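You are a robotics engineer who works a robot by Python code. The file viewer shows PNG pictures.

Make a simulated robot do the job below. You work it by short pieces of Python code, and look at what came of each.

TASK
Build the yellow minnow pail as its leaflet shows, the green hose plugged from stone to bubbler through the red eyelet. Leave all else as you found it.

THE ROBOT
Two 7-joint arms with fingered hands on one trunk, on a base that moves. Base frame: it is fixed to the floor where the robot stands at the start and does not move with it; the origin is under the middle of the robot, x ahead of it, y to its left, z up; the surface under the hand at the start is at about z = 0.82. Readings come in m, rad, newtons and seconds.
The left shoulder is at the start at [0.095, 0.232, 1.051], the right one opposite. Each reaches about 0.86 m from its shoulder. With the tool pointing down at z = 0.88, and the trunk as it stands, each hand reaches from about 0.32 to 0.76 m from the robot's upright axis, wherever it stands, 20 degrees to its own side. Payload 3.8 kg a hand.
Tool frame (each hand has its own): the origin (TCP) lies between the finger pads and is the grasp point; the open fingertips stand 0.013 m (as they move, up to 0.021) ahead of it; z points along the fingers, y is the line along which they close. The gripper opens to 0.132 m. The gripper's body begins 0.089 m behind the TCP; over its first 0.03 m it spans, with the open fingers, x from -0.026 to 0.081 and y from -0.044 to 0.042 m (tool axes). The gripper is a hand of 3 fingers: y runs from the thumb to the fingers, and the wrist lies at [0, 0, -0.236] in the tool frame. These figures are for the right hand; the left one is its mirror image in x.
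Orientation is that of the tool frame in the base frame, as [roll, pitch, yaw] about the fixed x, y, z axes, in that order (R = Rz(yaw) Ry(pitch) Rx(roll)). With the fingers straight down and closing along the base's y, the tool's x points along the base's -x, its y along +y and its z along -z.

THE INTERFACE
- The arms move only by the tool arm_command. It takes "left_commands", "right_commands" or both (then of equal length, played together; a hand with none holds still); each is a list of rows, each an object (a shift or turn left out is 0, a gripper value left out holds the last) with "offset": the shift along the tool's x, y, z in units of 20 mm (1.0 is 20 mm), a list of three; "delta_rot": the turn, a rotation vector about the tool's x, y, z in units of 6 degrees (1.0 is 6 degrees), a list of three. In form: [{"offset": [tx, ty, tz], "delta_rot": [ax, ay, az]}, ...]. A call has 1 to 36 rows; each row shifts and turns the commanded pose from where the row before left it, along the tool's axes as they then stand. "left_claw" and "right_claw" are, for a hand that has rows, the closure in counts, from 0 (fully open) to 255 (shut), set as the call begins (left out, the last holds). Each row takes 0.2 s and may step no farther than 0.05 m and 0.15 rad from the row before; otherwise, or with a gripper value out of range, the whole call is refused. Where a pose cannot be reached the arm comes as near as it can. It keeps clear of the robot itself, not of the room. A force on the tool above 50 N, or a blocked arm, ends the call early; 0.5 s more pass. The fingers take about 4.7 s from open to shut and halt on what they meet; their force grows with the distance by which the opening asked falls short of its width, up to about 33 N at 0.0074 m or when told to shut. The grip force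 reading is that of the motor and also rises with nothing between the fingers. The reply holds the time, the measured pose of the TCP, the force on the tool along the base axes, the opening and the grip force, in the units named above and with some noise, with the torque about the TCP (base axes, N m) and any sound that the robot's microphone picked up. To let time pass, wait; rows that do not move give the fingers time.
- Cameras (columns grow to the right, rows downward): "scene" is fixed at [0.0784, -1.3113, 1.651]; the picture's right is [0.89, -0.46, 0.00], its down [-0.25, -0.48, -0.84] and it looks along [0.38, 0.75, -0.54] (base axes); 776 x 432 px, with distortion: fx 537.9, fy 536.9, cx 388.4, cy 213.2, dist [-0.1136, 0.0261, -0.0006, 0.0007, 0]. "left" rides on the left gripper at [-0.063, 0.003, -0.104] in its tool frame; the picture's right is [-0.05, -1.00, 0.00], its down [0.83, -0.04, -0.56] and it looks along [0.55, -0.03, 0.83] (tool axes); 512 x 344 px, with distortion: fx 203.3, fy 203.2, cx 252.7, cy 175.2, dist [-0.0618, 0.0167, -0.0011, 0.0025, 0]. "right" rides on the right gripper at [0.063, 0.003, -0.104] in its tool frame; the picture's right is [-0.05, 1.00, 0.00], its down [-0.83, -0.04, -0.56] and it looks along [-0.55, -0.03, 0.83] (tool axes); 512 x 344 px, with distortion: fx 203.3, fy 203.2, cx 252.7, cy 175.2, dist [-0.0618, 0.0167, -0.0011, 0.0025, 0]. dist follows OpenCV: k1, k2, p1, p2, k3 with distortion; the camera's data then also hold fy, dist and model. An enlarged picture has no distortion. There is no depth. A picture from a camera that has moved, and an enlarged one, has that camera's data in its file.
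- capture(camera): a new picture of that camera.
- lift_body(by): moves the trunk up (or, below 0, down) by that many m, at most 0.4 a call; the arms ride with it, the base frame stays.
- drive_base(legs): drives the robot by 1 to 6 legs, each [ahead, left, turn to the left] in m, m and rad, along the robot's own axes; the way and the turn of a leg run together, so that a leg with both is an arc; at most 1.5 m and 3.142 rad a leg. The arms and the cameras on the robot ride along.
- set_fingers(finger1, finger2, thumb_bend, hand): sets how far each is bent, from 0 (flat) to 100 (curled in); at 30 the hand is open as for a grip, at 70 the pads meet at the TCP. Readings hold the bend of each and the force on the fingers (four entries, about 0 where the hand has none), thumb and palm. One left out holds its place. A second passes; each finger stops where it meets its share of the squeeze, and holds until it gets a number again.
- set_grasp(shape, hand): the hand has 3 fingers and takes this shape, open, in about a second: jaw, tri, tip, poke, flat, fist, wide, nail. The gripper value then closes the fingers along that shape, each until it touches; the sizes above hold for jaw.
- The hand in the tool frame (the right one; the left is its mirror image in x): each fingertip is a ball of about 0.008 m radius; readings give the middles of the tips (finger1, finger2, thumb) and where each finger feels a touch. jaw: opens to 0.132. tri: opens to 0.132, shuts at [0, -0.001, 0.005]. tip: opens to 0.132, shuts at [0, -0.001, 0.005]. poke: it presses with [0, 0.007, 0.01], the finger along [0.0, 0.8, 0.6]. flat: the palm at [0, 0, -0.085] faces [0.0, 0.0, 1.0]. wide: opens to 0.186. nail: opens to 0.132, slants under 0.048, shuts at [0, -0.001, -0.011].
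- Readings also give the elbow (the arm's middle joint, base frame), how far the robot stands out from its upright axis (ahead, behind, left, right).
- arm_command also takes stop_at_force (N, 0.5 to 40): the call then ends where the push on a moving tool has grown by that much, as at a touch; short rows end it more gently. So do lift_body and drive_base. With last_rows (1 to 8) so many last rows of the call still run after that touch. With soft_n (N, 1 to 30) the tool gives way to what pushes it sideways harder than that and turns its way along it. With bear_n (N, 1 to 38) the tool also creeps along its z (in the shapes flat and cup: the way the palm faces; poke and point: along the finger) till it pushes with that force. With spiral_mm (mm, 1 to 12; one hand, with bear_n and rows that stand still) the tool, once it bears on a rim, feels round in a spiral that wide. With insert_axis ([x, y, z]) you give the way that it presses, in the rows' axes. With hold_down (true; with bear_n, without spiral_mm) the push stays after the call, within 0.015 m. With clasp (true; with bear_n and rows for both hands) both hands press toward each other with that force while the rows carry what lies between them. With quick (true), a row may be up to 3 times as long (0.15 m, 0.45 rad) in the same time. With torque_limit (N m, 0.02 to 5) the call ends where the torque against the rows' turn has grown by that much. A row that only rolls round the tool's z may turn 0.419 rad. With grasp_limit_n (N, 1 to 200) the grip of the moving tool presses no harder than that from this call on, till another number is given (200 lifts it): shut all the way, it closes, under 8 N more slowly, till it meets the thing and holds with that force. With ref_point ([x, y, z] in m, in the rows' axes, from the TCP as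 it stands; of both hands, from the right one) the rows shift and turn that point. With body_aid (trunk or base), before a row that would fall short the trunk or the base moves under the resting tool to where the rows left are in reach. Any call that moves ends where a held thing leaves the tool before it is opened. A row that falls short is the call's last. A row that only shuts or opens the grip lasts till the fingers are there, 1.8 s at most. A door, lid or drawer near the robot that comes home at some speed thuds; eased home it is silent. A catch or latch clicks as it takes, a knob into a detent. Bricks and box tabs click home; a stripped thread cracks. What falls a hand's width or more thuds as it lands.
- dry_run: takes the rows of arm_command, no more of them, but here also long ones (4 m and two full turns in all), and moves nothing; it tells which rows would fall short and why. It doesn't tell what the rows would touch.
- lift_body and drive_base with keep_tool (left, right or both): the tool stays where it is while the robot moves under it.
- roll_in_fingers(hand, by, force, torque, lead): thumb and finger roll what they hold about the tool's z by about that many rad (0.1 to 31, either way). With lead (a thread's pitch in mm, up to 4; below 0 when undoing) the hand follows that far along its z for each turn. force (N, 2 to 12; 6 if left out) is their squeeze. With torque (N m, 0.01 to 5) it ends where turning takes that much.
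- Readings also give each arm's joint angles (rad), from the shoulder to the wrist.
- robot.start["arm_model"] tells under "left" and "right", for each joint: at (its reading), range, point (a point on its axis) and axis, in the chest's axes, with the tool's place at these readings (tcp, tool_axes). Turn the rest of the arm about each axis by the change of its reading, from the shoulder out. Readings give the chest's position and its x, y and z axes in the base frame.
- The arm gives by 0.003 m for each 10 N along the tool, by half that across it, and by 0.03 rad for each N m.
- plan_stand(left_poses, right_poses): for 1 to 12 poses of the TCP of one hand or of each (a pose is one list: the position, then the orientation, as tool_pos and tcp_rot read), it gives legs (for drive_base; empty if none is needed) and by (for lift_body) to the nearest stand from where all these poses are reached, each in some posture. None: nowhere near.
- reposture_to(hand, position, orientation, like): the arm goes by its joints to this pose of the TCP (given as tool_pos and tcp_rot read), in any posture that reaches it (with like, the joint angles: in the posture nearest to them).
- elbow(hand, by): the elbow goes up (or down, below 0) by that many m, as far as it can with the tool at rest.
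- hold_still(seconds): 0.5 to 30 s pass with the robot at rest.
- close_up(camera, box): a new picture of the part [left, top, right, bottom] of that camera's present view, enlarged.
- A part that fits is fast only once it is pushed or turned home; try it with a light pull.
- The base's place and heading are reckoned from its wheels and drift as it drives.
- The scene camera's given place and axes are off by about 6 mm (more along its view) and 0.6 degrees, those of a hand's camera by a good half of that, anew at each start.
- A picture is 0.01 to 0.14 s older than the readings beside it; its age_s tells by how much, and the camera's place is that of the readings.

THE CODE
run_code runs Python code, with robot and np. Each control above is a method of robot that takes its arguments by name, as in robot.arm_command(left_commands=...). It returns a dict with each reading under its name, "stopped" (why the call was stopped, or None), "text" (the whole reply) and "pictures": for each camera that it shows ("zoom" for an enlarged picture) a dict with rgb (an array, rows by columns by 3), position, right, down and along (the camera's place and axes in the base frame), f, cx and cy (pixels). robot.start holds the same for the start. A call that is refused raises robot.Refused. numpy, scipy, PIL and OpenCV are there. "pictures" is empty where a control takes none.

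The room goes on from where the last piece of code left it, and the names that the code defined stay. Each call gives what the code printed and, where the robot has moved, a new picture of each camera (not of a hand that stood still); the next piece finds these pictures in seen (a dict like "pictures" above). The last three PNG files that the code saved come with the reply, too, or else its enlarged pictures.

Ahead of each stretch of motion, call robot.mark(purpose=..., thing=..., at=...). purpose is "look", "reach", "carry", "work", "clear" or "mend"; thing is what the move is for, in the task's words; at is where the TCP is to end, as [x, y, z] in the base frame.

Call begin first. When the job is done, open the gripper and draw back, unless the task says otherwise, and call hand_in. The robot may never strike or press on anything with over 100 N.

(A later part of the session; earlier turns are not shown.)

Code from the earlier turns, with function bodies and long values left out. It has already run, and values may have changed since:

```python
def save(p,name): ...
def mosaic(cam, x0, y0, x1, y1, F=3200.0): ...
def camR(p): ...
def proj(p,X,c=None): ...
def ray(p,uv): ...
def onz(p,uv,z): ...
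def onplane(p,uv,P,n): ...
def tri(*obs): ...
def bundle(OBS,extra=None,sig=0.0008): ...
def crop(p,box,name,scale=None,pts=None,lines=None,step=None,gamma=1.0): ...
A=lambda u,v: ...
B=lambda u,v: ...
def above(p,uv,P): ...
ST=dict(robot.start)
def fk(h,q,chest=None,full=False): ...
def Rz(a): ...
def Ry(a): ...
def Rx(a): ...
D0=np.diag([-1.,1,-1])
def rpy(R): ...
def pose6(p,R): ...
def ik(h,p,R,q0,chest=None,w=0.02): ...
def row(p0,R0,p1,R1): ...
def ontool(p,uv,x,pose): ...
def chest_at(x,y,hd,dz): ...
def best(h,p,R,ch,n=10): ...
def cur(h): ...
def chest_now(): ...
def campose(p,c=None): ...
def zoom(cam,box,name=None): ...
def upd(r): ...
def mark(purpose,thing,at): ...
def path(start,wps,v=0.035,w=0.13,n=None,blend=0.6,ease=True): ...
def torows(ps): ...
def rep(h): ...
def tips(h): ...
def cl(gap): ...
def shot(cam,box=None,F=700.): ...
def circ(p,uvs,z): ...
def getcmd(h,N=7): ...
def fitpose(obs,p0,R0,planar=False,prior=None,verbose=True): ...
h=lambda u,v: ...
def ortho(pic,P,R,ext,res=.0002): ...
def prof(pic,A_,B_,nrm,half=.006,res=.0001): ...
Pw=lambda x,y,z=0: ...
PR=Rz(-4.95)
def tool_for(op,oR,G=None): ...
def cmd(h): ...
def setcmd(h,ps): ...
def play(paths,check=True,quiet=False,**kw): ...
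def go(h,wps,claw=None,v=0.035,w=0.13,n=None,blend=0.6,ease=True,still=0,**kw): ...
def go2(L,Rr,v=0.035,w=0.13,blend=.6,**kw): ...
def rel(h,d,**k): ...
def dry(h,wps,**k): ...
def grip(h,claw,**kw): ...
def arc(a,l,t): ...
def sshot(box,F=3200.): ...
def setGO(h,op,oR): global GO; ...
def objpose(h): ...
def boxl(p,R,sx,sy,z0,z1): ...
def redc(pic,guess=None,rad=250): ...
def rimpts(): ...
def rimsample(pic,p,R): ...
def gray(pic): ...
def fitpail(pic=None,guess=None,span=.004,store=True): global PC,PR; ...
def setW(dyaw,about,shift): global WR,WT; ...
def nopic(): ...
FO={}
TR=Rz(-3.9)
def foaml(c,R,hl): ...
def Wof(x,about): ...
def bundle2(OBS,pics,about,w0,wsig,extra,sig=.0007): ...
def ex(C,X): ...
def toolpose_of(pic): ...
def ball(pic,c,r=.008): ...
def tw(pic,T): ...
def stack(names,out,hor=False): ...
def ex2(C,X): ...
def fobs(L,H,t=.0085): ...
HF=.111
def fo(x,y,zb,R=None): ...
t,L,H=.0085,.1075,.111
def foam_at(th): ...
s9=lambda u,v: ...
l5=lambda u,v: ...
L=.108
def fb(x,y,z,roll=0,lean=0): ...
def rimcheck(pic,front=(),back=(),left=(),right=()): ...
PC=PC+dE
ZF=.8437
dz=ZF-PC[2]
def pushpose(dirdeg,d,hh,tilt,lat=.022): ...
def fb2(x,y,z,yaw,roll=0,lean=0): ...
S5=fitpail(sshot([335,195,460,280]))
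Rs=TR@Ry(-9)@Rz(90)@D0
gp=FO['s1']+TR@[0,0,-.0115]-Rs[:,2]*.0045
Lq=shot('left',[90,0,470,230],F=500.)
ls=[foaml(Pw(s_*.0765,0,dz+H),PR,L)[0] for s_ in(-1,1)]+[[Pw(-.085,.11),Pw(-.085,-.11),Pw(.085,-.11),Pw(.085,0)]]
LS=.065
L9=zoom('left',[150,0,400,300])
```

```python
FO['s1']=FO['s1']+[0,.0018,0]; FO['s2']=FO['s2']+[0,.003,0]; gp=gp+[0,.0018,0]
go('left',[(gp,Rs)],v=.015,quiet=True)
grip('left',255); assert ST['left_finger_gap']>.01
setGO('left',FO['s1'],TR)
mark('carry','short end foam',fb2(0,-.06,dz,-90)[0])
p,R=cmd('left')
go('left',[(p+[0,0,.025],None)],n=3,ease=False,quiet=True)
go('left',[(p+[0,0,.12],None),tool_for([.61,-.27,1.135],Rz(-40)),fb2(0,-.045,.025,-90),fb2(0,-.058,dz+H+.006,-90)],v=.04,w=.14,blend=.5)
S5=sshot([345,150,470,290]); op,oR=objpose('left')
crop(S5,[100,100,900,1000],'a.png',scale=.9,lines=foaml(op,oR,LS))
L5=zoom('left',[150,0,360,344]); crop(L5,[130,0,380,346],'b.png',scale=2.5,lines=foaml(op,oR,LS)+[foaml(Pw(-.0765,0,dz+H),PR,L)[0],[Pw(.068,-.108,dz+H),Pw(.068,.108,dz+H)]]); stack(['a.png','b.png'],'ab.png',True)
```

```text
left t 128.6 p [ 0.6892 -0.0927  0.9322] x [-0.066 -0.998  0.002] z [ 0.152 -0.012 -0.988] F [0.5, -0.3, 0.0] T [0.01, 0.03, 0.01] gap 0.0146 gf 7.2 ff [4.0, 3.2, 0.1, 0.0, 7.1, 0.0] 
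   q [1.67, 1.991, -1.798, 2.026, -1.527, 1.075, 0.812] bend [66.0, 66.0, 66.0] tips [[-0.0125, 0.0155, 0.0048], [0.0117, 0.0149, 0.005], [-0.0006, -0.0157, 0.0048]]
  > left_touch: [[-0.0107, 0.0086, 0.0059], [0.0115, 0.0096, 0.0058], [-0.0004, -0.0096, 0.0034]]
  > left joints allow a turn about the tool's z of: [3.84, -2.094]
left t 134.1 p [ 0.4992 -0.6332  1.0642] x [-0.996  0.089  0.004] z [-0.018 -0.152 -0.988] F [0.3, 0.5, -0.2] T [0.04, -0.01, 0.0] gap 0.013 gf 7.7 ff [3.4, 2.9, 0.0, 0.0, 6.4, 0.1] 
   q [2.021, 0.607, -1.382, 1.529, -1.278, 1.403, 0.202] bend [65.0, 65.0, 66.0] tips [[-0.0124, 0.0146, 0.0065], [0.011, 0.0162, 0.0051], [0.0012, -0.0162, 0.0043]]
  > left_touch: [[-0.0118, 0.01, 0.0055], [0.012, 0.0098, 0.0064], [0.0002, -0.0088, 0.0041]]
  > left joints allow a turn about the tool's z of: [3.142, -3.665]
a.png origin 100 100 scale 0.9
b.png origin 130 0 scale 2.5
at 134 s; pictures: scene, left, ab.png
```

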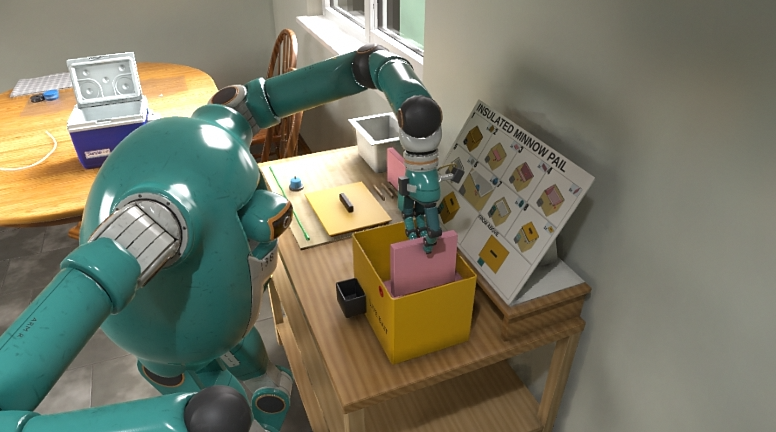

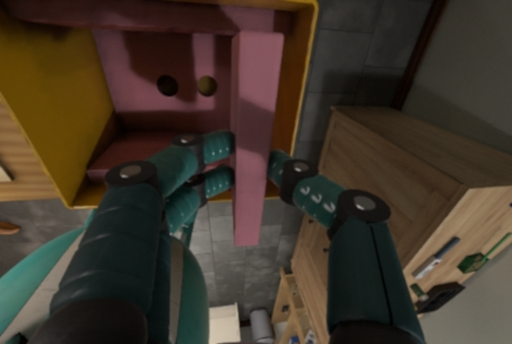

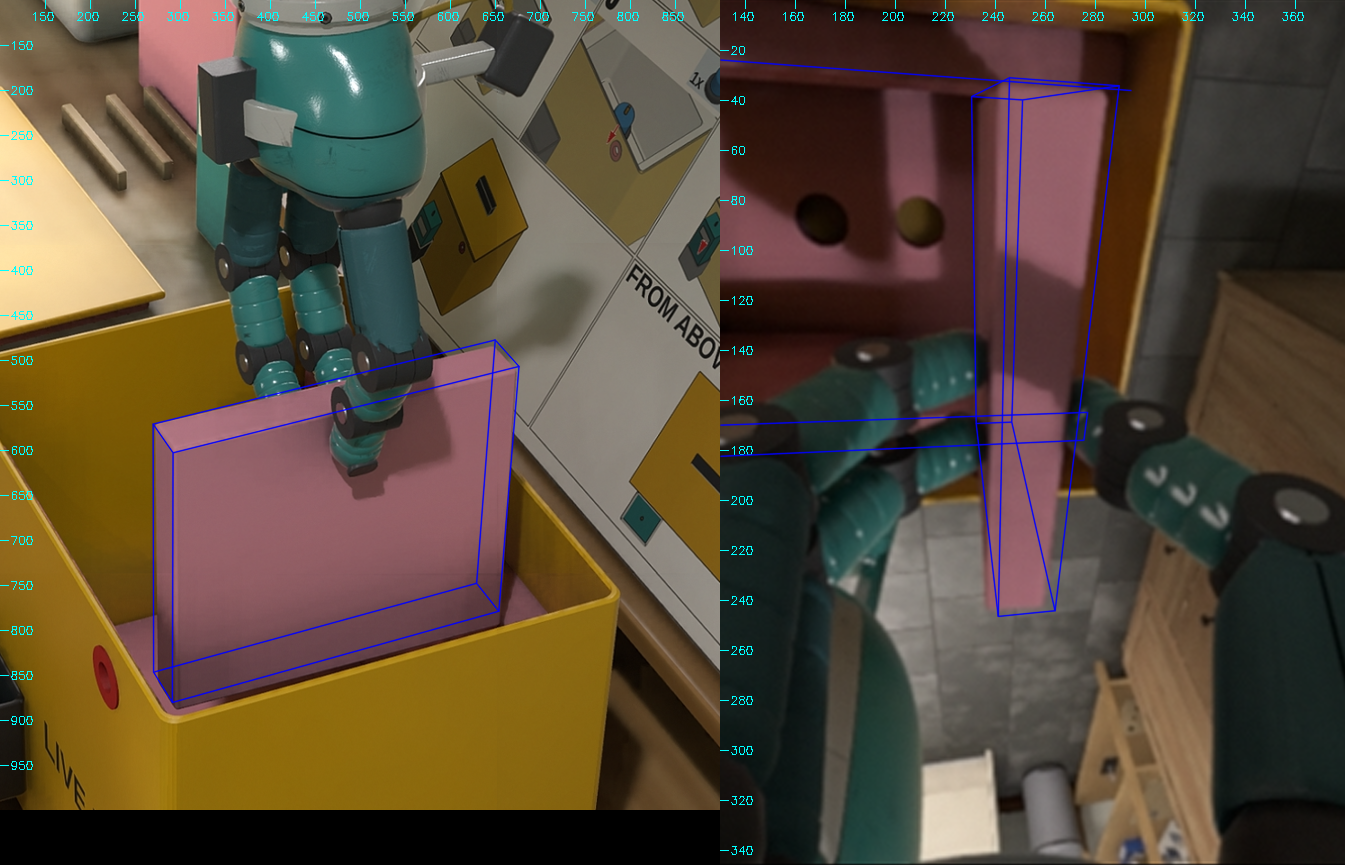

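```python
s9=lambda u,v:100+np.array([u,v])/.9; l5=lambda u,v:np.array([130+(u-720)/2.5,v/2.5])
ob=[(S5,s9(153,423),[-t,-LS,0]),(S5,s9(171,451),[t,-LS,0]),(S5,s9(516,365),[t,LS,0]),(S5,s9(176,708),[t,-LS,-H]),(S5,s9(501,614),[t,LS,-H]),(L5,l5(997,82),[-t,LS,0]),(L5,l5(1108,89),[t,LS,0]),(L5,l5(986,612),[-t,-LS,0]),(L5,l5(1045,608),[t,-LS,0])]
fp,fR=fitpose(ob,op,oR); print(PR.T@(fp-PC),[PR.T@(fp+fR@c-PC) for c in([0,LS,-H],[0,-LS,-H])]); setGO('left',fp,fR)
def endrow():
    im=zoom('left',[205,215,290,272])['rgb'].astype(float)[:,225:275].mean(1); m=im[:,0]>1.25*im[:,1]; m&=im[:,2]>.8*im[:,1]
    return int(np.argmin(m))
def seat_short(y,yaw):
    e0_=endrow()
    go('left',[fb2(0,y,dz+H+.003,yaw),fb2(0,y,dz+H-.008,yaw)],v=.005,w=.02,ease=False,blend=0,quiet=True)
    e1_=endrow(); print('end row',e0_,e1_); assert abs(e1_-e0_)<6
    go('left',[fb2(0,y,dz+.005,yaw)],v=.02,quiet=True)
    r=go('left',[fb2(0,y,dz-.002,yaw)],v=.002,ease=False,stop_at_force=1.2)
    op,oR=objpose('left'); print(PR.T@(op-PC),op[2]-HF,np.degrees(rpy(oR))); cmd('left')
seat_short(-.055,-90); nopic()
```

```text
fit p [ 0.5006 -0.6318  1.0714] rpy [  0.41  -1.76 -95.57] res mm [-1.2  0.5 -0.8  0.1 -0.3 -0.5 -0.5 -0.2  0.2  0.3  0.4 -0.8 -0.3 -0.5  0.9  0.   0.1  0. ]
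[-0.0022 -0.0565  0.0749] [array([ 0.0636, -0.0601, -0.0356]), array([-0.0664, -0.0596, -0.0366])]
end row 183 183
left t 138.8 p [ 0.502  -0.6319  0.9464] x [-0.996  0.087  0.01 ] z [-0.021 -0.128 -0.992] F [-0.1, 0.1, 0.8] T [-0.02, -0.02, -0.03] gap 0.013 gf 7.1 ff [3.7, 2.7, 0.0, 0.0, 6.7, 0.0] 
   q [1.866, 0.541, -1.511, 1.553, -1.424, 1.243, 0.236] bend [66.0, 65.0, 66.0] tips [[-0.0124, 0.0146, 0.0065], [0.011, 0.0162, 0.0051], [0.0012, -0.0162, 0.0043]]
STOPPED: stopped in row 4 (left hand): the force on the tool changed by as much as was asked; the commanded pose now lies on the row's line, as far along as the tool got
  > left_touch: [[-0.0115, 0.009, 0.0058], [0.011, 0.0104, 0.0063], [-0.0004, -0.0092, 0.0044]]
  > left joints allow a turn about the tool's z of: [3.142, -2.793]
  > stopped in row 4 (left hand): the force on the tool changed by as much as was asked; the commanded pose now lies on the row's line, as far along as the tool got
[ 0.0005 -0.0551 -0.0429] 0.8426067543940516 [  0.0532  -0.3909 -95.454 ]
at 139 s; pictures: scene, left, n.png
```

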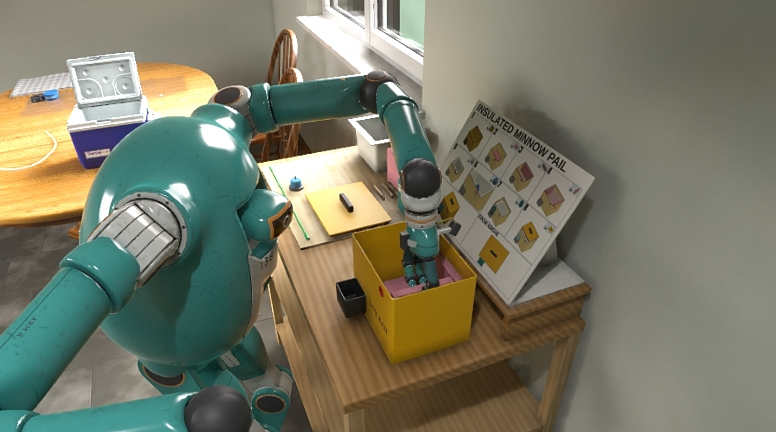

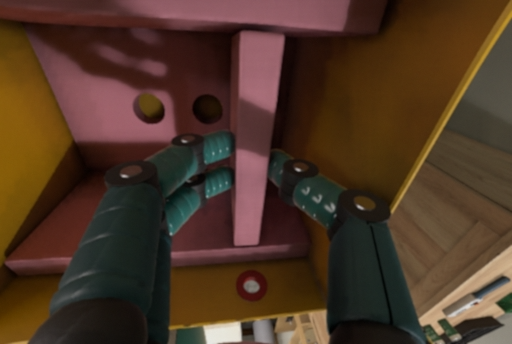

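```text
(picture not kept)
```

```python
def push_short(dirdeg,ymid,midyaw):
    grip('left',cl(.029)); p,R=cmd('left')
    mark('work','short end foam',pushpose(dirdeg,.074,.014,7,.009)[0])
    go('left',[(p+[0,0,.034],None)],n=3,ease=False,quiet=True)
    d0=abs(ymid)-.0085-.0205-.006
    a=pushpose(dirdeg,d0,.115,7,.007)
    go('left',[(a[0]+[0,0,.017],PR@Rz(midyaw)@D0),a,pushpose(dirdeg,d0,.016,7,.008)],claw=cl(.004),v=.022,w=.14,blend=.4)
    go('left',[pushpose(dirdeg,d0+.006,.014,7,.009),pushpose(dirdeg,.074,.014,7,.009)],v=.006)
push_short(-90,-.055,75)
S5=fitpail(sshot([335,195,460,280])); nopic()
```

```text
left t 140.1 p [ 0.502  -0.6315  0.9461] x [-0.996  0.087  0.01 ] z [-0.021 -0.129 -0.991] F [-0.1, 2.0, -0.5] T [-0.03, 0.0, -0.02] gap 0.0317 gf 0.0 ff [0.0, 0.1, 0.0, 0.0, 1.4, 0.0] 
   q [1.864, 0.541, -1.511, 1.557, -1.424, 1.241, 0.237] bend [61.0, 61.0, 60.0] tips [[-0.0118, 0.0233, 0.005], [0.0122, 0.0229, 0.0054], [-0.0001, -0.025, 0.0042]]
  > left_touch: [-, -, [0.0001, -0.0614, -0.0411]]
  > left joints allow a turn about the tool's z of: [3.142, -2.793]
left t 145.2 p [ 0.5153 -0.5956  0.866 ] x [-0.09  -0.989  0.12 ] z [-0.01  -0.119 -0.993] F [0.2, 1.0, -0.2] T [0.0, -0.02, -0.04] gap 0.0037 gf 0.0 ff [0.0, 0.0, 0.0, 0.0, 0.0, 0.0] 
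   q [1.813, 0.572, -1.714, 1.634, -1.497, 1.031, 1.831] bend [69.0, 69.0, 68.0] tips [[-0.0118, 0.0099, 0.0057], [0.0116, 0.0099, 0.0053], [0.0, -0.0117, 0.0038]]
  > left joints allow a turn about the tool's z of: [4.712, -1.222]
left t 147.8 p [ 0.5105 -0.6511  0.8628] x [-0.09  -0.989  0.12 ] z [-0.01  -0.119 -0.993] F [0.9, 0.2, -0.4] T [0.02, 0.01, 0.02] gap 0.0037 gf 0.0 ff [0.0, 0.2, 0.1, 0.0, 0.0, 0.0] 
   q [1.808, 0.41, -1.676, 1.396, -1.443, 1.079, 1.749] bend [69.0, 69.0, 68.0] tips [[-0.0118, 0.0099, 0.0057], [0.0116, 0.0099, 0.0053], [0.0, -0.0117, 0.0038]]
  > left joints allow a turn about the tool's z of: [4.712, -1.222]
pail [ 0.5078 -0.5791  0.9965] yaw -5.45 score 0.68 moved [ 0.0061 -0.0075]
at 148 s; pictures: scene, left, n.png
```

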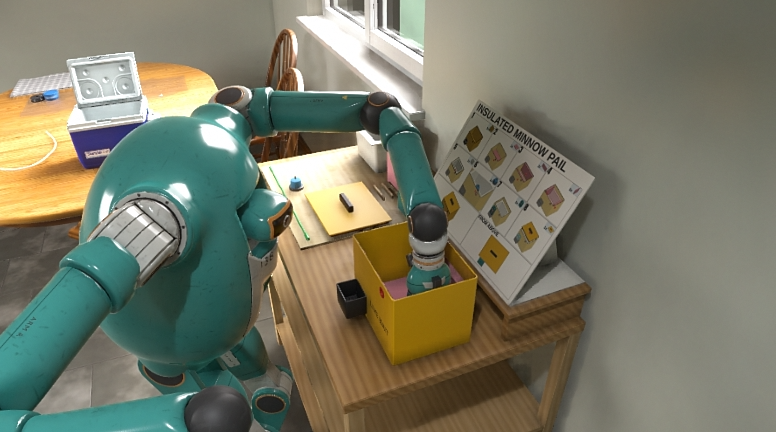

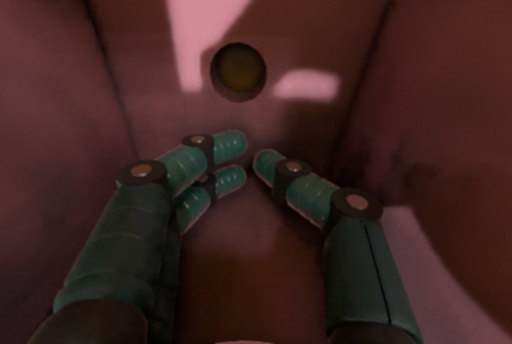

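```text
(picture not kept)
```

```python
go('left',[pushpose(-90,.0738,.014,7,.009)],n=2,ease=False)
Rs=TR@Ry(9)@Rz(90)@D0
gp=FO['s2']+TR@[0,0,-.0115]-Rs[:,2]*.0045
mark('reach','short end foam',gp)
go('left',[pushpose(-90,.06,.025,6,.006),pushpose(-90,.04,.13,3,0)],v=.04,blend=.4,quiet=True)
Lq=zoom('left',[60,0,460,270]); crop(Lq,[0,0,512,346],'b.png',scale=1.6,gamma=.7,lines=[foaml(Pw(0,-.1015,dz+H),PR@Rz(90),LS)[0]])
go('left',[(Pw(0,0,.05),PR@Rz(90)@D0),([.6,-.35,1.045],None),(gp+[-.015,-.03,.075],Rs),(gp+[0,0,.04],Rs)],claw=cl(.028),v=.04,w=.14,blend=.5)
L9=zoom('left',[150,0,400,300]); crop(L9,[100,0,420,346],'a.png',scale=1.6,lines=[foaml(FO['s2'],TR,LS)[0]],gamma=.8); fitpail(); stack(['a.png','b.png'],'ab.png',True)
```

```text
left t 148.3 p [ 0.5113 -0.6521  0.8629] x [-0.092 -0.989  0.12 ] z [-0.011 -0.119 -0.993] F [0.2, 1.1, 0.3] T [-0.01, 0.03, -0.01] gap 0.0036 gf 0.1 ff [0.1, 1.3, 0.1, 0.0, 0.1, 0.0] 
   q [1.808, 0.403, -1.674, 1.384, -1.442, 1.08, 1.744] bend [69.0, 69.0, 68.0] tips [[-0.0118, 0.0099, 0.0057], [0.0116, 0.0099, 0.0053], [0.0, -0.0117, 0.0038]]
  > left_touch: [-, [0.0184, 0.01, 0.0068], -]
  > left joints allow a turn about the tool's z of: [4.712, -1.222]
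b.png origin 0 0 scale 1.6
left t 153.7 p [ 0.7399 -0.0922  0.9741] x [-0.07  -0.998 -0.   ] z [-0.16   0.011 -0.987] F [1.1, -0.2, -0.3] T [0.05, 0.01, -0.01] gap 0.0262 gf 0.1 ff [0.1, 0.1, 0.1, 0.0, 0.1, 0.0] 
   q [1.656, 1.702, -1.679, 1.466, -1.187, 1.485, 0.487] bend [61.0, 62.0, 62.0] tips [[-0.0121, 0.0217, 0.0069], [0.0123, 0.0221, 0.0061], [0.0006, -0.0227, 0.004]]
  > left joints allow a turn about the tool's z of: [3.491, -2.443]
a.png origin 100 0 scale 1.6
pail [ 0.5078 -0.5806  0.9965] yaw -5.46 score 0.84 moved [ 0.0061 -0.009 ]
at 154 s; pictures: scene, left, ab.png
```

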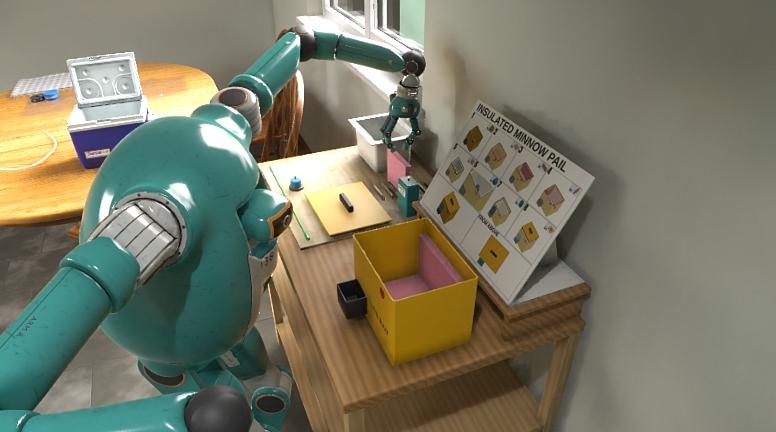

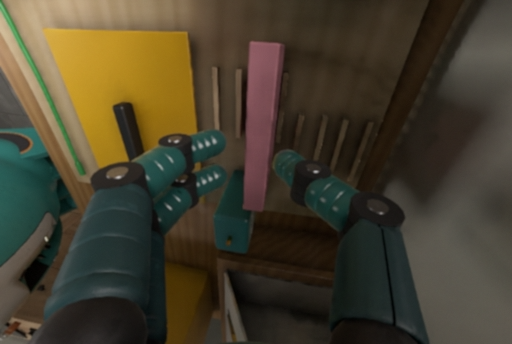

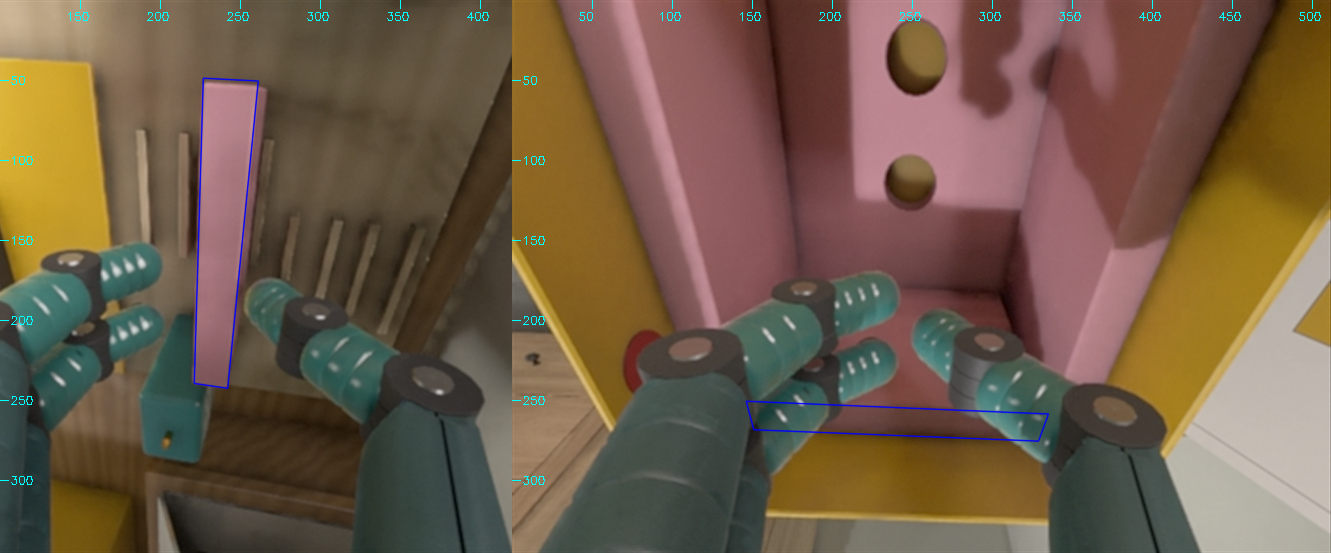

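```python
FO['s2']=FO['s2']+[0,-.001,0]; gp=gp+[0,-.001,0]
go('left',[(gp,Rs)],v=.015,quiet=True)
grip('left',255); assert ST['left_finger_gap']>.01
setGO('left',FO['s2'],TR)
mark('carry','short end foam',fb2(0,.053,dz,-90)[0])
p,R=cmd('left')
go('left',[(p+[0,0,.025],None)],n=3,ease=False,quiet=True)
go('left',[(p+[0,0,.13],None),tool_for([.63,-.27,1.135],Rz(-40)),fb2(0,.05,.03,-90),fb2(0,.053,dz+H+.006,-90)],v=.04,w=.14,blend=.5)
S5=sshot([345,150,470,290]); op,oR=objpose('left')
crop(S5,[0,0,800,900],'a.png',scale=.9,lines=foaml(op,oR,LS))
L5=zoom('left',[150,0,360,344]); crop(L5,[130,0,380,346],'b.png',scale=2.5,lines=foaml(op,oR,LS)[:1]+[[Pw(.068,-.108,dz+H),Pw(.068,.108,dz+H)]]); stack(['a.png','b.png'],'ab.png',True)
```

```text
left t 156.2 p [ 0.7404 -0.0943  0.9337] x [-0.07  -0.998  0.   ] z [-0.156  0.011 -0.988] F [0.6, 0.8, 0.1] T [0.01, -0.03, -0.01] gap 0.013 gf 6.8 ff [3.4, 3.3, 0.0, 0.0, 7.0, 0.1] 
   q [1.625, 1.665, -1.763, 1.47, -1.176, 1.367, 0.482] bend [66.0, 66.0, 65.0] tips [[-0.0122, 0.0145, 0.0051], [0.0117, 0.0143, 0.0049], [-0.0001, -0.0174, 0.0037]]
  > left_touch: [[-0.0118, 0.0078, 0.0053], [0.0122, 0.0085, 0.0048], [0.0005, -0.0099, 0.0052]]
  > left joints allow a turn about the tool's z of: [3.491, -2.443]
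left t 161.4 p [ 0.5163 -0.5283  1.0664] x [-0.995  0.096  0.002] z [ 0.013  0.153 -0.988] F [0.1, -1.1, 0.9] T [0.0, 0.03, 0.04] gap 0.0128 gf 7.0 ff [3.4, 3.5, 0.1, 0.0, 6.9, 0.0] 
   q [2.035, 0.714, -1.431, 1.641, -1.183, 1.667, 0.187] bend [66.0, 66.0, 66.0] tips [[-0.0122, 0.0145, 0.0051], [0.0117, 0.0143, 0.0049], [-0.0001, -0.0174, 0.0037]]
  > left_touch: [[-0.0117, 0.0075, 0.005], [0.0115, 0.0082, 0.0052], [0.0004, -0.0113, 0.0054]]
  > left joints allow a turn about the tool's z of: [3.142, -3.491]
a.png origin 0 0 scale 0.9
b.png origin 130 0 scale 2.5
at 161 s; pictures: scene, left, ab.png
```

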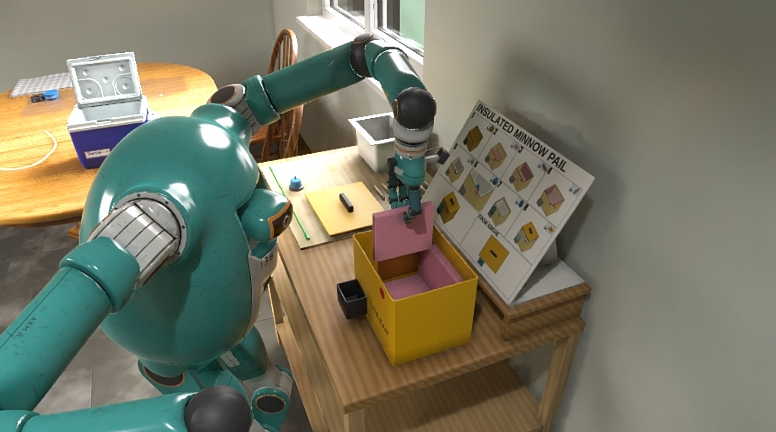

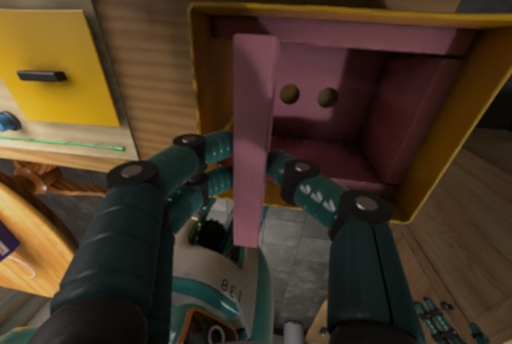

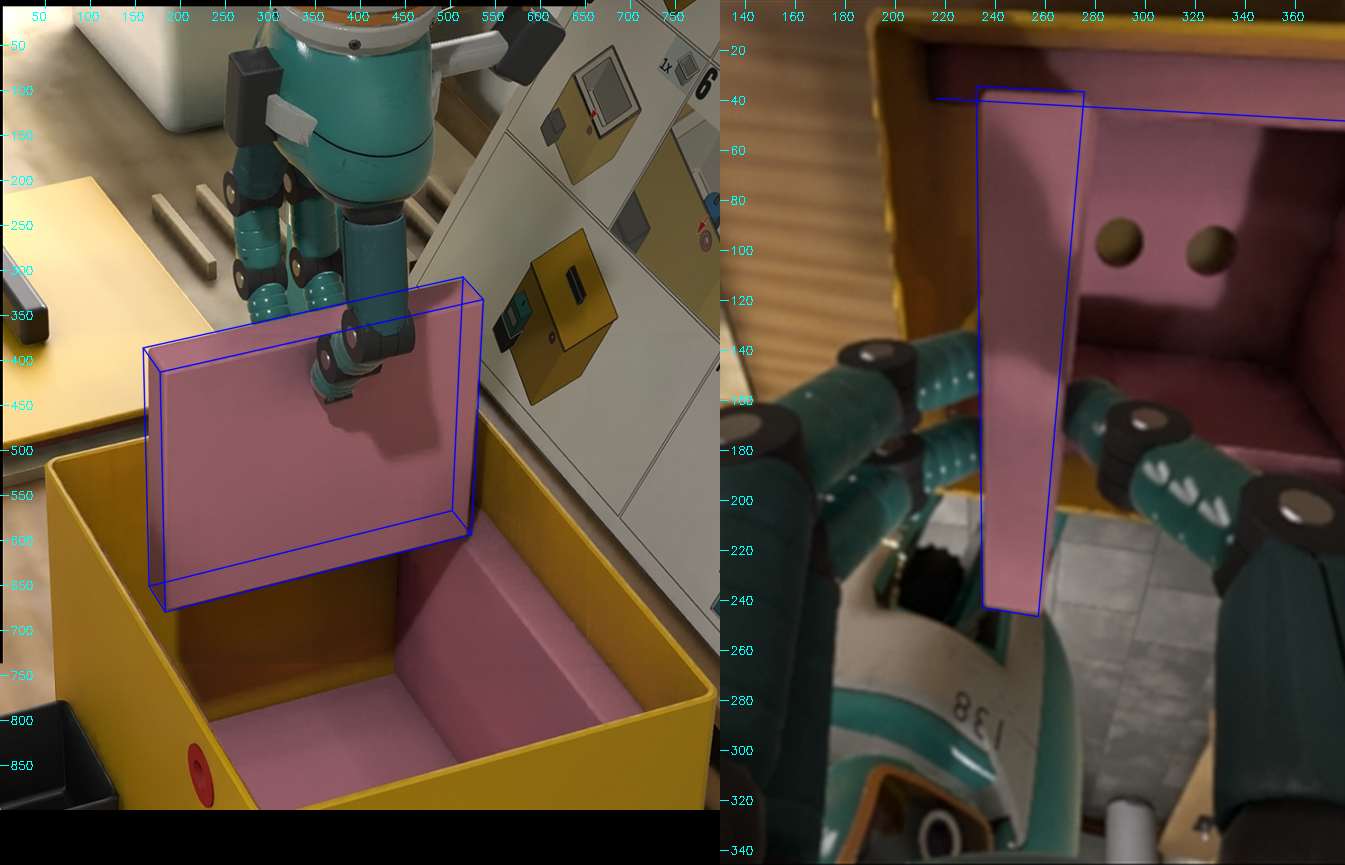

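```python
seat_short(.055,-90)
op,oR=objpose('left'); assert abs(op[2]-HF-ZF)<.003
print('end row',endrow())
push_short(90,.055,-75)
S5=fitpail(sshot([335,195,460,280])); crop(S5,[50,0,900,750],'a.png',scale=.8,lines=[foaml(Pw(0,.1015,dz+H),PR@Rz(90),LS)[0]])
```

```text
end row 188 152
Traceback (most recent call last):
  File "code75", line 1, in <module>
    seat_short(.055,-90)
    ~~~~~~~~~~^^^^^^^^^^
  File "code71", line 10, in seat_short
    e1_=endrow(); print('end row',e0_,e1_); assert abs(e1_-e0_)<6
                                                   ^^^^^^^^^^^^^^
AssertionError
at 162 s; pictures: scene, left, 660_zoom.png, 663_zoom.png
```

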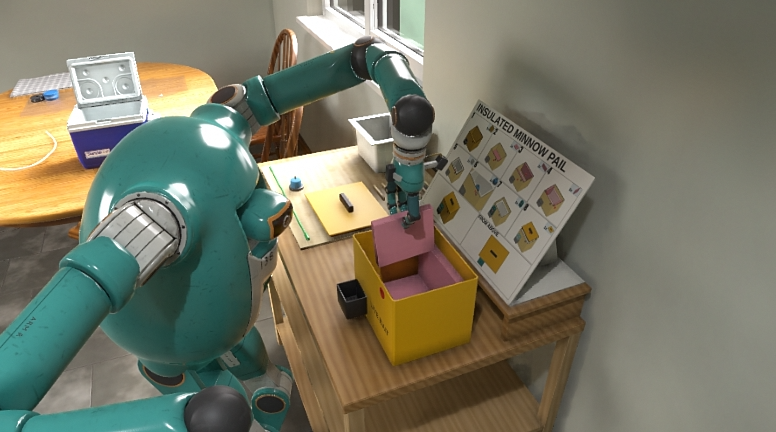

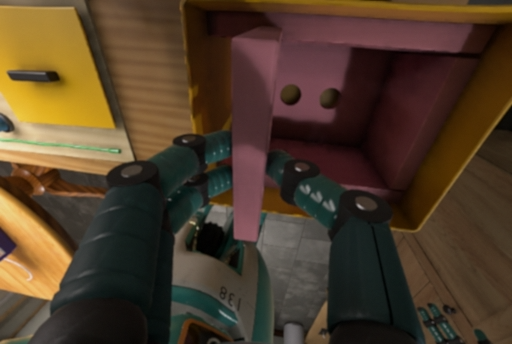

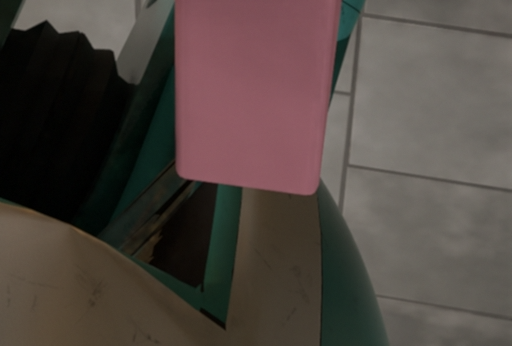

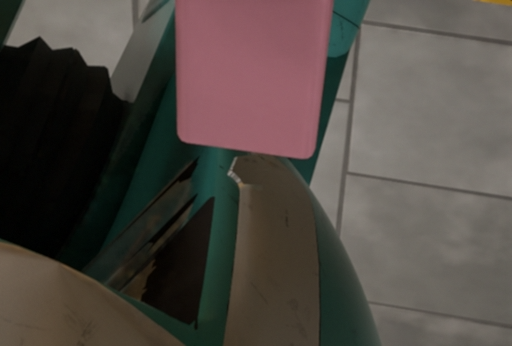

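```python
rep('left'); op,oR=objpose('left'); print([PR.T@(op+oR@c-PC) for c in([0,LS,-H],[0,-LS,-H])])
S5=sshot([345,150,470,290])
crop(S5,[0,200,800,900],'a.png',scale=1.3,lines=[foaml(Pw(.0765,0,dz+H),PR,L)[0]])
L5=zoom('left',[150,0,360,344]); crop(L5,[130,0,380,346],'b.png',scale=2.5); stack(['a.png','b.png'],'ab.png',True)
La=zoom('left',[190,0,330,90]); print('far foam edge',[prof(La,Pw(.068,y,dz+H),Pw(.068,y+.015,dz+H),PR@[1,0,0],.008) for y in(.02,.085)]); rimcheck(La,back=(.02,.07))
Lb=zoom('left',[340,150,430,240]); print('near foam edge',[prof(Lb,Pw(-.068,y,dz+H),Pw(-.068,y+.015,dz+H),PR@[1,0,0],.008) for y in(-.085,)])
```

```text
left t 162.4 p [ 0.514  -0.5278  1.0524] x [-0.995  0.096  0.002] z [ 0.013  0.152 -0.988] F [-1.4, 0.2, 1.8] T [-0.02, -0.02, 0.02] gap 0.0126 gf 7.5 ff [3.7, 3.5, 0.1, 0.1, 7.1, 0.0] 
   q [2.016, 0.712, -1.44, 1.663, -1.203, 1.642, 0.201] bend [66.0, 66.0, 66.0] tips [[-0.0122, 0.0145, 0.0051], [0.012, 0.0157, 0.0055], [0.0, -0.0156, 0.0035]]
  > left_touch: [[-0.0116, 0.008, 0.0055], [0.0119, 0.0091, 0.0043], [0.0001, -0.0094, 0.0039]]
  > left joints allow a turn about the tool's z of: [3.142, -3.491]
[array([ 0.0648,  0.054 , -0.0486]), array([-0.0652,  0.0539, -0.0483])]
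a.png origin 0 200 scale 1.3
b.png origin 130 0 scale 2.5
far foam edge [[(-3.4, 3.6), (-2.3, -1.0), (-1.5, 3.2), (-0.5, -1.4)], [(-2.2, -2.8)]]
back 0.02 [(-1.2, -29.8)]
back 0.07 [(-2.3, -23.4)]
near foam edge [[(-4.7, 8.6), (0.7, -8.0)]]
at 162 s; pictures: ab.png
```

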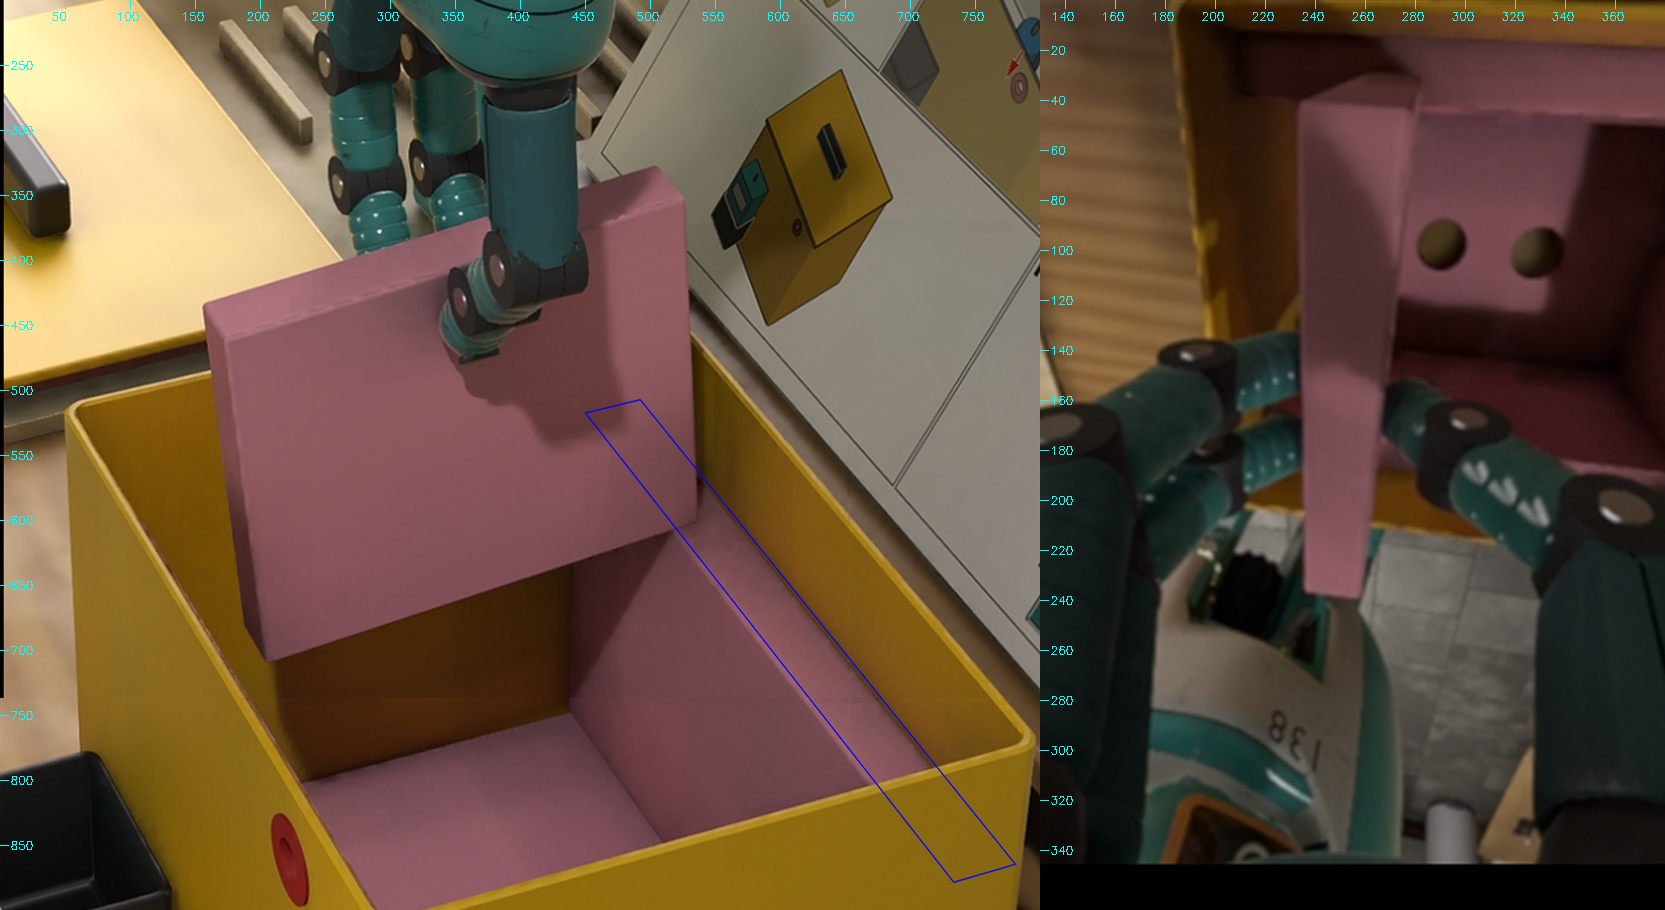

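```python
mark('mend','short end foam',fb2(0,.053,dz+H,-90)[0])
go('left',[fb2(-.007,.055,dz+H+.004,-90,0,3)],n=3,ease=False)
op,oR=objpose('left')
S5=sshot([345,150,470,290]); crop(S5,[0,200,800,900],'a.png',scale=1.3)
L5=zoom('left',[150,0,360,344]); crop(L5,[130,0,380,346],'b.png',scale=2.5); stack(['a.png','b.png'],'ab.png',True)
```

```text
left t 163.2 p [ 0.5128 -0.5276  1.0647] x [-0.994  0.096  0.05 ] z [-0.034  0.157 -0.987] F [-1.2, -0.5, -0.4] T [0.01, 0.0, 0.01] gap 0.0126 gf 7.0 ff [3.4, 3.4, 0.1, 0.0, 6.8, 0.0] 
   q [2.016, 0.714, -1.417, 1.62, -1.157, 1.672, 0.164] bend [66.0, 66.0, 66.0] tips [[-0.0123, 0.014, 0.0057], [0.012, 0.0157, 0.0055], [0.0, -0.0156, 0.0035]]
  > left_touch: [[-0.0108, 0.009, 0.0054], [0.0116, 0.0082, 0.0053], [-0.0006, -0.0097, 0.0051]]
  > left joints allow a turn about the tool's z of: [3.142, -3.491]
a.png origin 0 200 scale 1.3
b.png origin 130 0 scale 2.5
at 163 s; pictures: scene, left, ab.png
```

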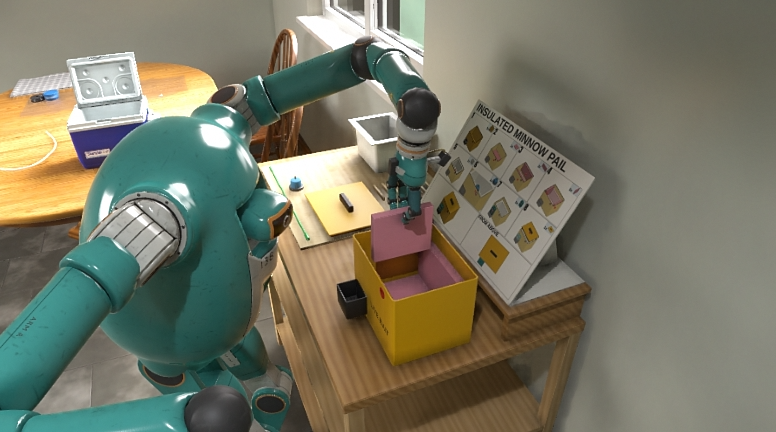

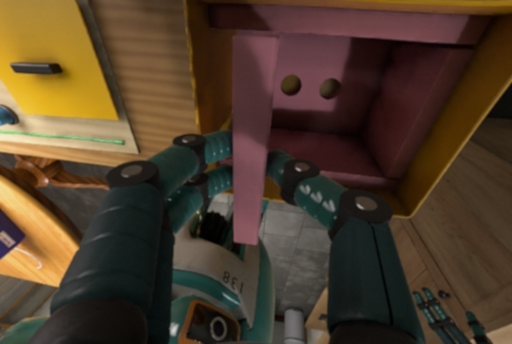

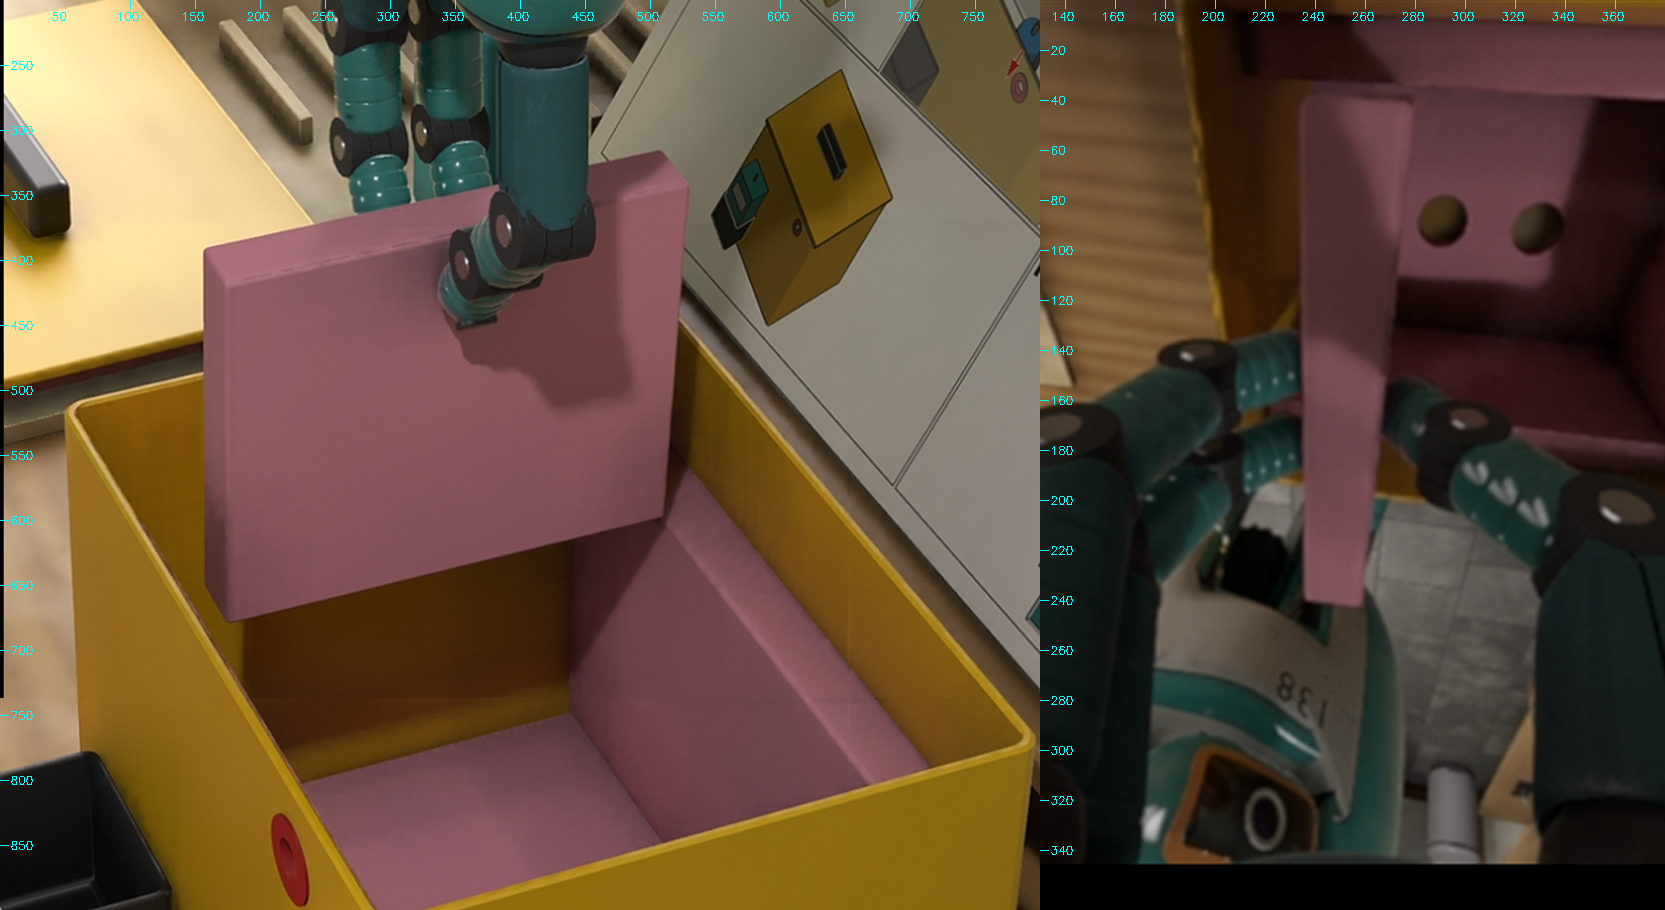

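```python
s9=lambda u,v:np.array([u/1.3,200+v/1.3]); l5=lambda u,v:np.array([130+(u-1040)/2.5,v/2.5])
ob=[(S5,s9(203,249),[-t,-LS,0]),(S5,s9(226,285),[t,-LS,0]),(S5,s9(689,183),[t,LS,0]),(S5,s9(662,149),[-t,LS,0]),(S5,s9(228,624),[t,-LS,-H]),(S5,s9(205,586),[-t,-LS,-H]),(S5,s9(664,517),[t,LS,-H]),(L5,l5(1301,94),[-t,LS,0]),(L5,l5(1413,101),[t,LS,0]),(L5,l5(1304,601),[-t,-LS,0]),(L5,l5(1361,608),[t,-LS,0])]
fp,fR=fitpose(ob,op,oR); print(PR.T@(fp-PC),[PR.T@(fp+fR@c-PC) for c in([0,LS,-H],[0,-LS,-H])]); setGO('left',fp,fR)
print('far edge',[PR.T@(onz(L5,l5(*u),ZF+H)-PC) for u in[(1250,76),(1560,95)]],'near edge',[PR.T@(onz(L5,l5(*u),ZF+H)-PC) for u in[(1520,429),(1650,445)]]); print(cmd('left')[0]-cur('left')[0]); nopic()
```

```text
fit p [ 0.5132 -0.5282  1.0714] rpy [ -0.18   2.36 -95.84] res mm [-0.6  0.2 -0.5  0.4  1.   0.1  0.7  0.1 -0.7  0.2 -0.5  0.1  1.  -0.3  0.  -0.1 -0.6 -0.1  0.4  0.4 -0.3  0.4]
[0.0004 0.0526 0.0749] [array([ 0.0651,  0.0568, -0.0363]), array([-0.0649,  0.0576, -0.0359])]
far edge [array([ 0.0679,  0.1076, -0.0418]), array([ 0.0671,  0.0003, -0.0418])] near edge [array([-0.0665, -0.0189, -0.0418]), array([-0.0667, -0.08  , -0.0418])]
[-0.0002  0.0007 -0.0019]
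at 163 s; pictures: n.png
```

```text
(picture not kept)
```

```python
mark('carry','short end foam',fb2(0,.056,dz,-90)[0])
e0_=endrow(); rel('left',[0,0,-.012],n=3,ease=False,quiet=True); e1_=endrow(); print(e0_,e1_); assert abs(e1_-e0_)<6
go('left',[fb2(0,.056,dz+.005,-90,.8)],v=.02,quiet=True)
r=go('left',[fb2(0,.056,dz-.002,-90,.8)],v=.002,ease=False,stop_at_force=1.2)
op,oR=objpose('left'); print(PR.T@(op-PC),op[2]-HF,np.degrees(rpy(oR)),endrow()); cmd('left'); nopic()
```

```text
172 172
left t 167.8 p [ 0.5132 -0.5267  0.9451] x [-0.995  0.092  0.046] z [-0.034  0.129 -0.991] F [0.3, 0.2, 0.3] T [0.0, -0.01, 0.05] gap 0.0126 gf 7.4 ff [3.6, 3.4, 0.1, 0.0, 7.0, 0.1] 
   q [1.848, 0.682, -1.527, 1.709, -1.34, 1.461, 0.218] bend [66.0, 66.0, 66.0] tips [[-0.0123, 0.014, 0.0057], [0.0123, 0.0132, 0.0052], [0.0, -0.0156, 0.0035]]
STOPPED: stopped in row 4 (left hand): the force on the tool changed by as much as was asked; the commanded pose now lies on the row's line, as far along as the tool got
  > left_touch: [[-0.0114, 0.008, 0.0051], [0.0122, 0.0088, 0.0043], [0.0004, -0.0098, 0.0047]]
  > left joints allow a turn about the tool's z of: [3.142, -3.491]
  > stopped in row 4 (left hand): the force on the tool changed by as much as was asked; the commanded pose now lies on the row's line, as far along as the tool got
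[ 0.0007  0.0537 -0.0447] 0.8407987732630262 [  0.0605   0.7587 -95.5276] 262
at 168 s; pictures: scene, left, n.png
```

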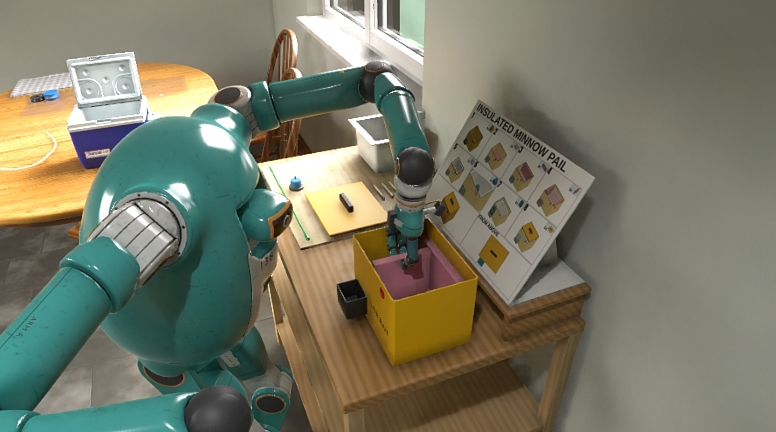

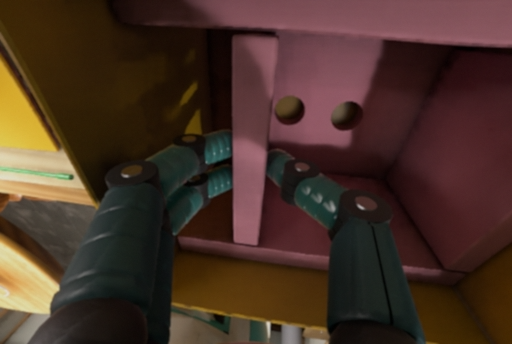

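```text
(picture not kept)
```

```python
push_short(90,.055,-75)
S5=fitpail(sshot([335,195,460,280])); crop(S5,[50,0,900,750],'a.png',scale=.8,lines=[foaml(Pw(0,.1015,dz+H),PR@Rz(90),LS)[0]])
```

```text
left t 169.3 p [ 0.5132 -0.5267  0.9449] x [-0.995  0.092  0.046] z [-0.034  0.129 -0.991] F [0.9, 0.2, -0.4] T [0.03, 0.0, -0.02] gap 0.028 gf 0.0 ff [0.0, 0.0, 0.0, 0.0, 0.1, 0.0] 
   q [1.848, 0.682, -1.527, 1.709, -1.34, 1.459, 0.218] bend [61.0, 61.0, 62.0] tips [[-0.0114, 0.0229, 0.0061], [0.0126, 0.023, 0.005], [-0.0003, -0.0244, 0.0045]]
  > left joints allow a turn about the tool's z of: [3.142, -3.491]
left t 174.3 p [ 0.5033 -0.5595  0.8642] x [0.093 0.988 0.121] z [ 0.012  0.12  -0.993] F [0.8, -0.4, 0.1] T [0.0, 0.0, -0.01] gap 0.0038 gf 0.0 ff [0.0, 0.0, 0.0, 0.1, 0.0, 0.1] 
   q [1.684, 0.508, -1.52, 1.587, -1.559, 1.435, -1.299] bend [69.0, 69.0, 69.0] tips [[-0.0121, 0.0097, 0.0059], [0.0113, 0.0096, 0.0046], [-0.0001, -0.0113, 0.0037]]
  > left joints allow a turn about the tool's z of: [1.571, -4.363]
left t 176.8 p [ 0.5075 -0.5062  0.8632] x [0.093 0.988 0.12 ] z [ 0.014  0.119 -0.993] F [-0.5, -0.5, -0.3] T [-0.02, -0.02, -0.01] gap 0.0038 gf 0.0 ff [0.1, 0.2, 0.0, 0.0, 0.0, 0.1] 
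   q [1.655, 0.663, -1.534, 1.792, -1.592, 1.414, -1.248] bend [69.0, 69.0, 69.0] tips [[-0.0121, 0.0097, 0.0059], [0.0113, 0.0096, 0.0046], [-0.0001, -0.0113, 0.0037]]
  > left joints allow a turn about the tool's z of: [1.745, -4.189]
pail [ 0.5078 -0.5806  0.9965] yaw -5.42 score 0.7 moved [ 0.006 -0.009]
a.png origin 50 0 scale 0.8
at 177 s; pictures: scene, left, a.png
```

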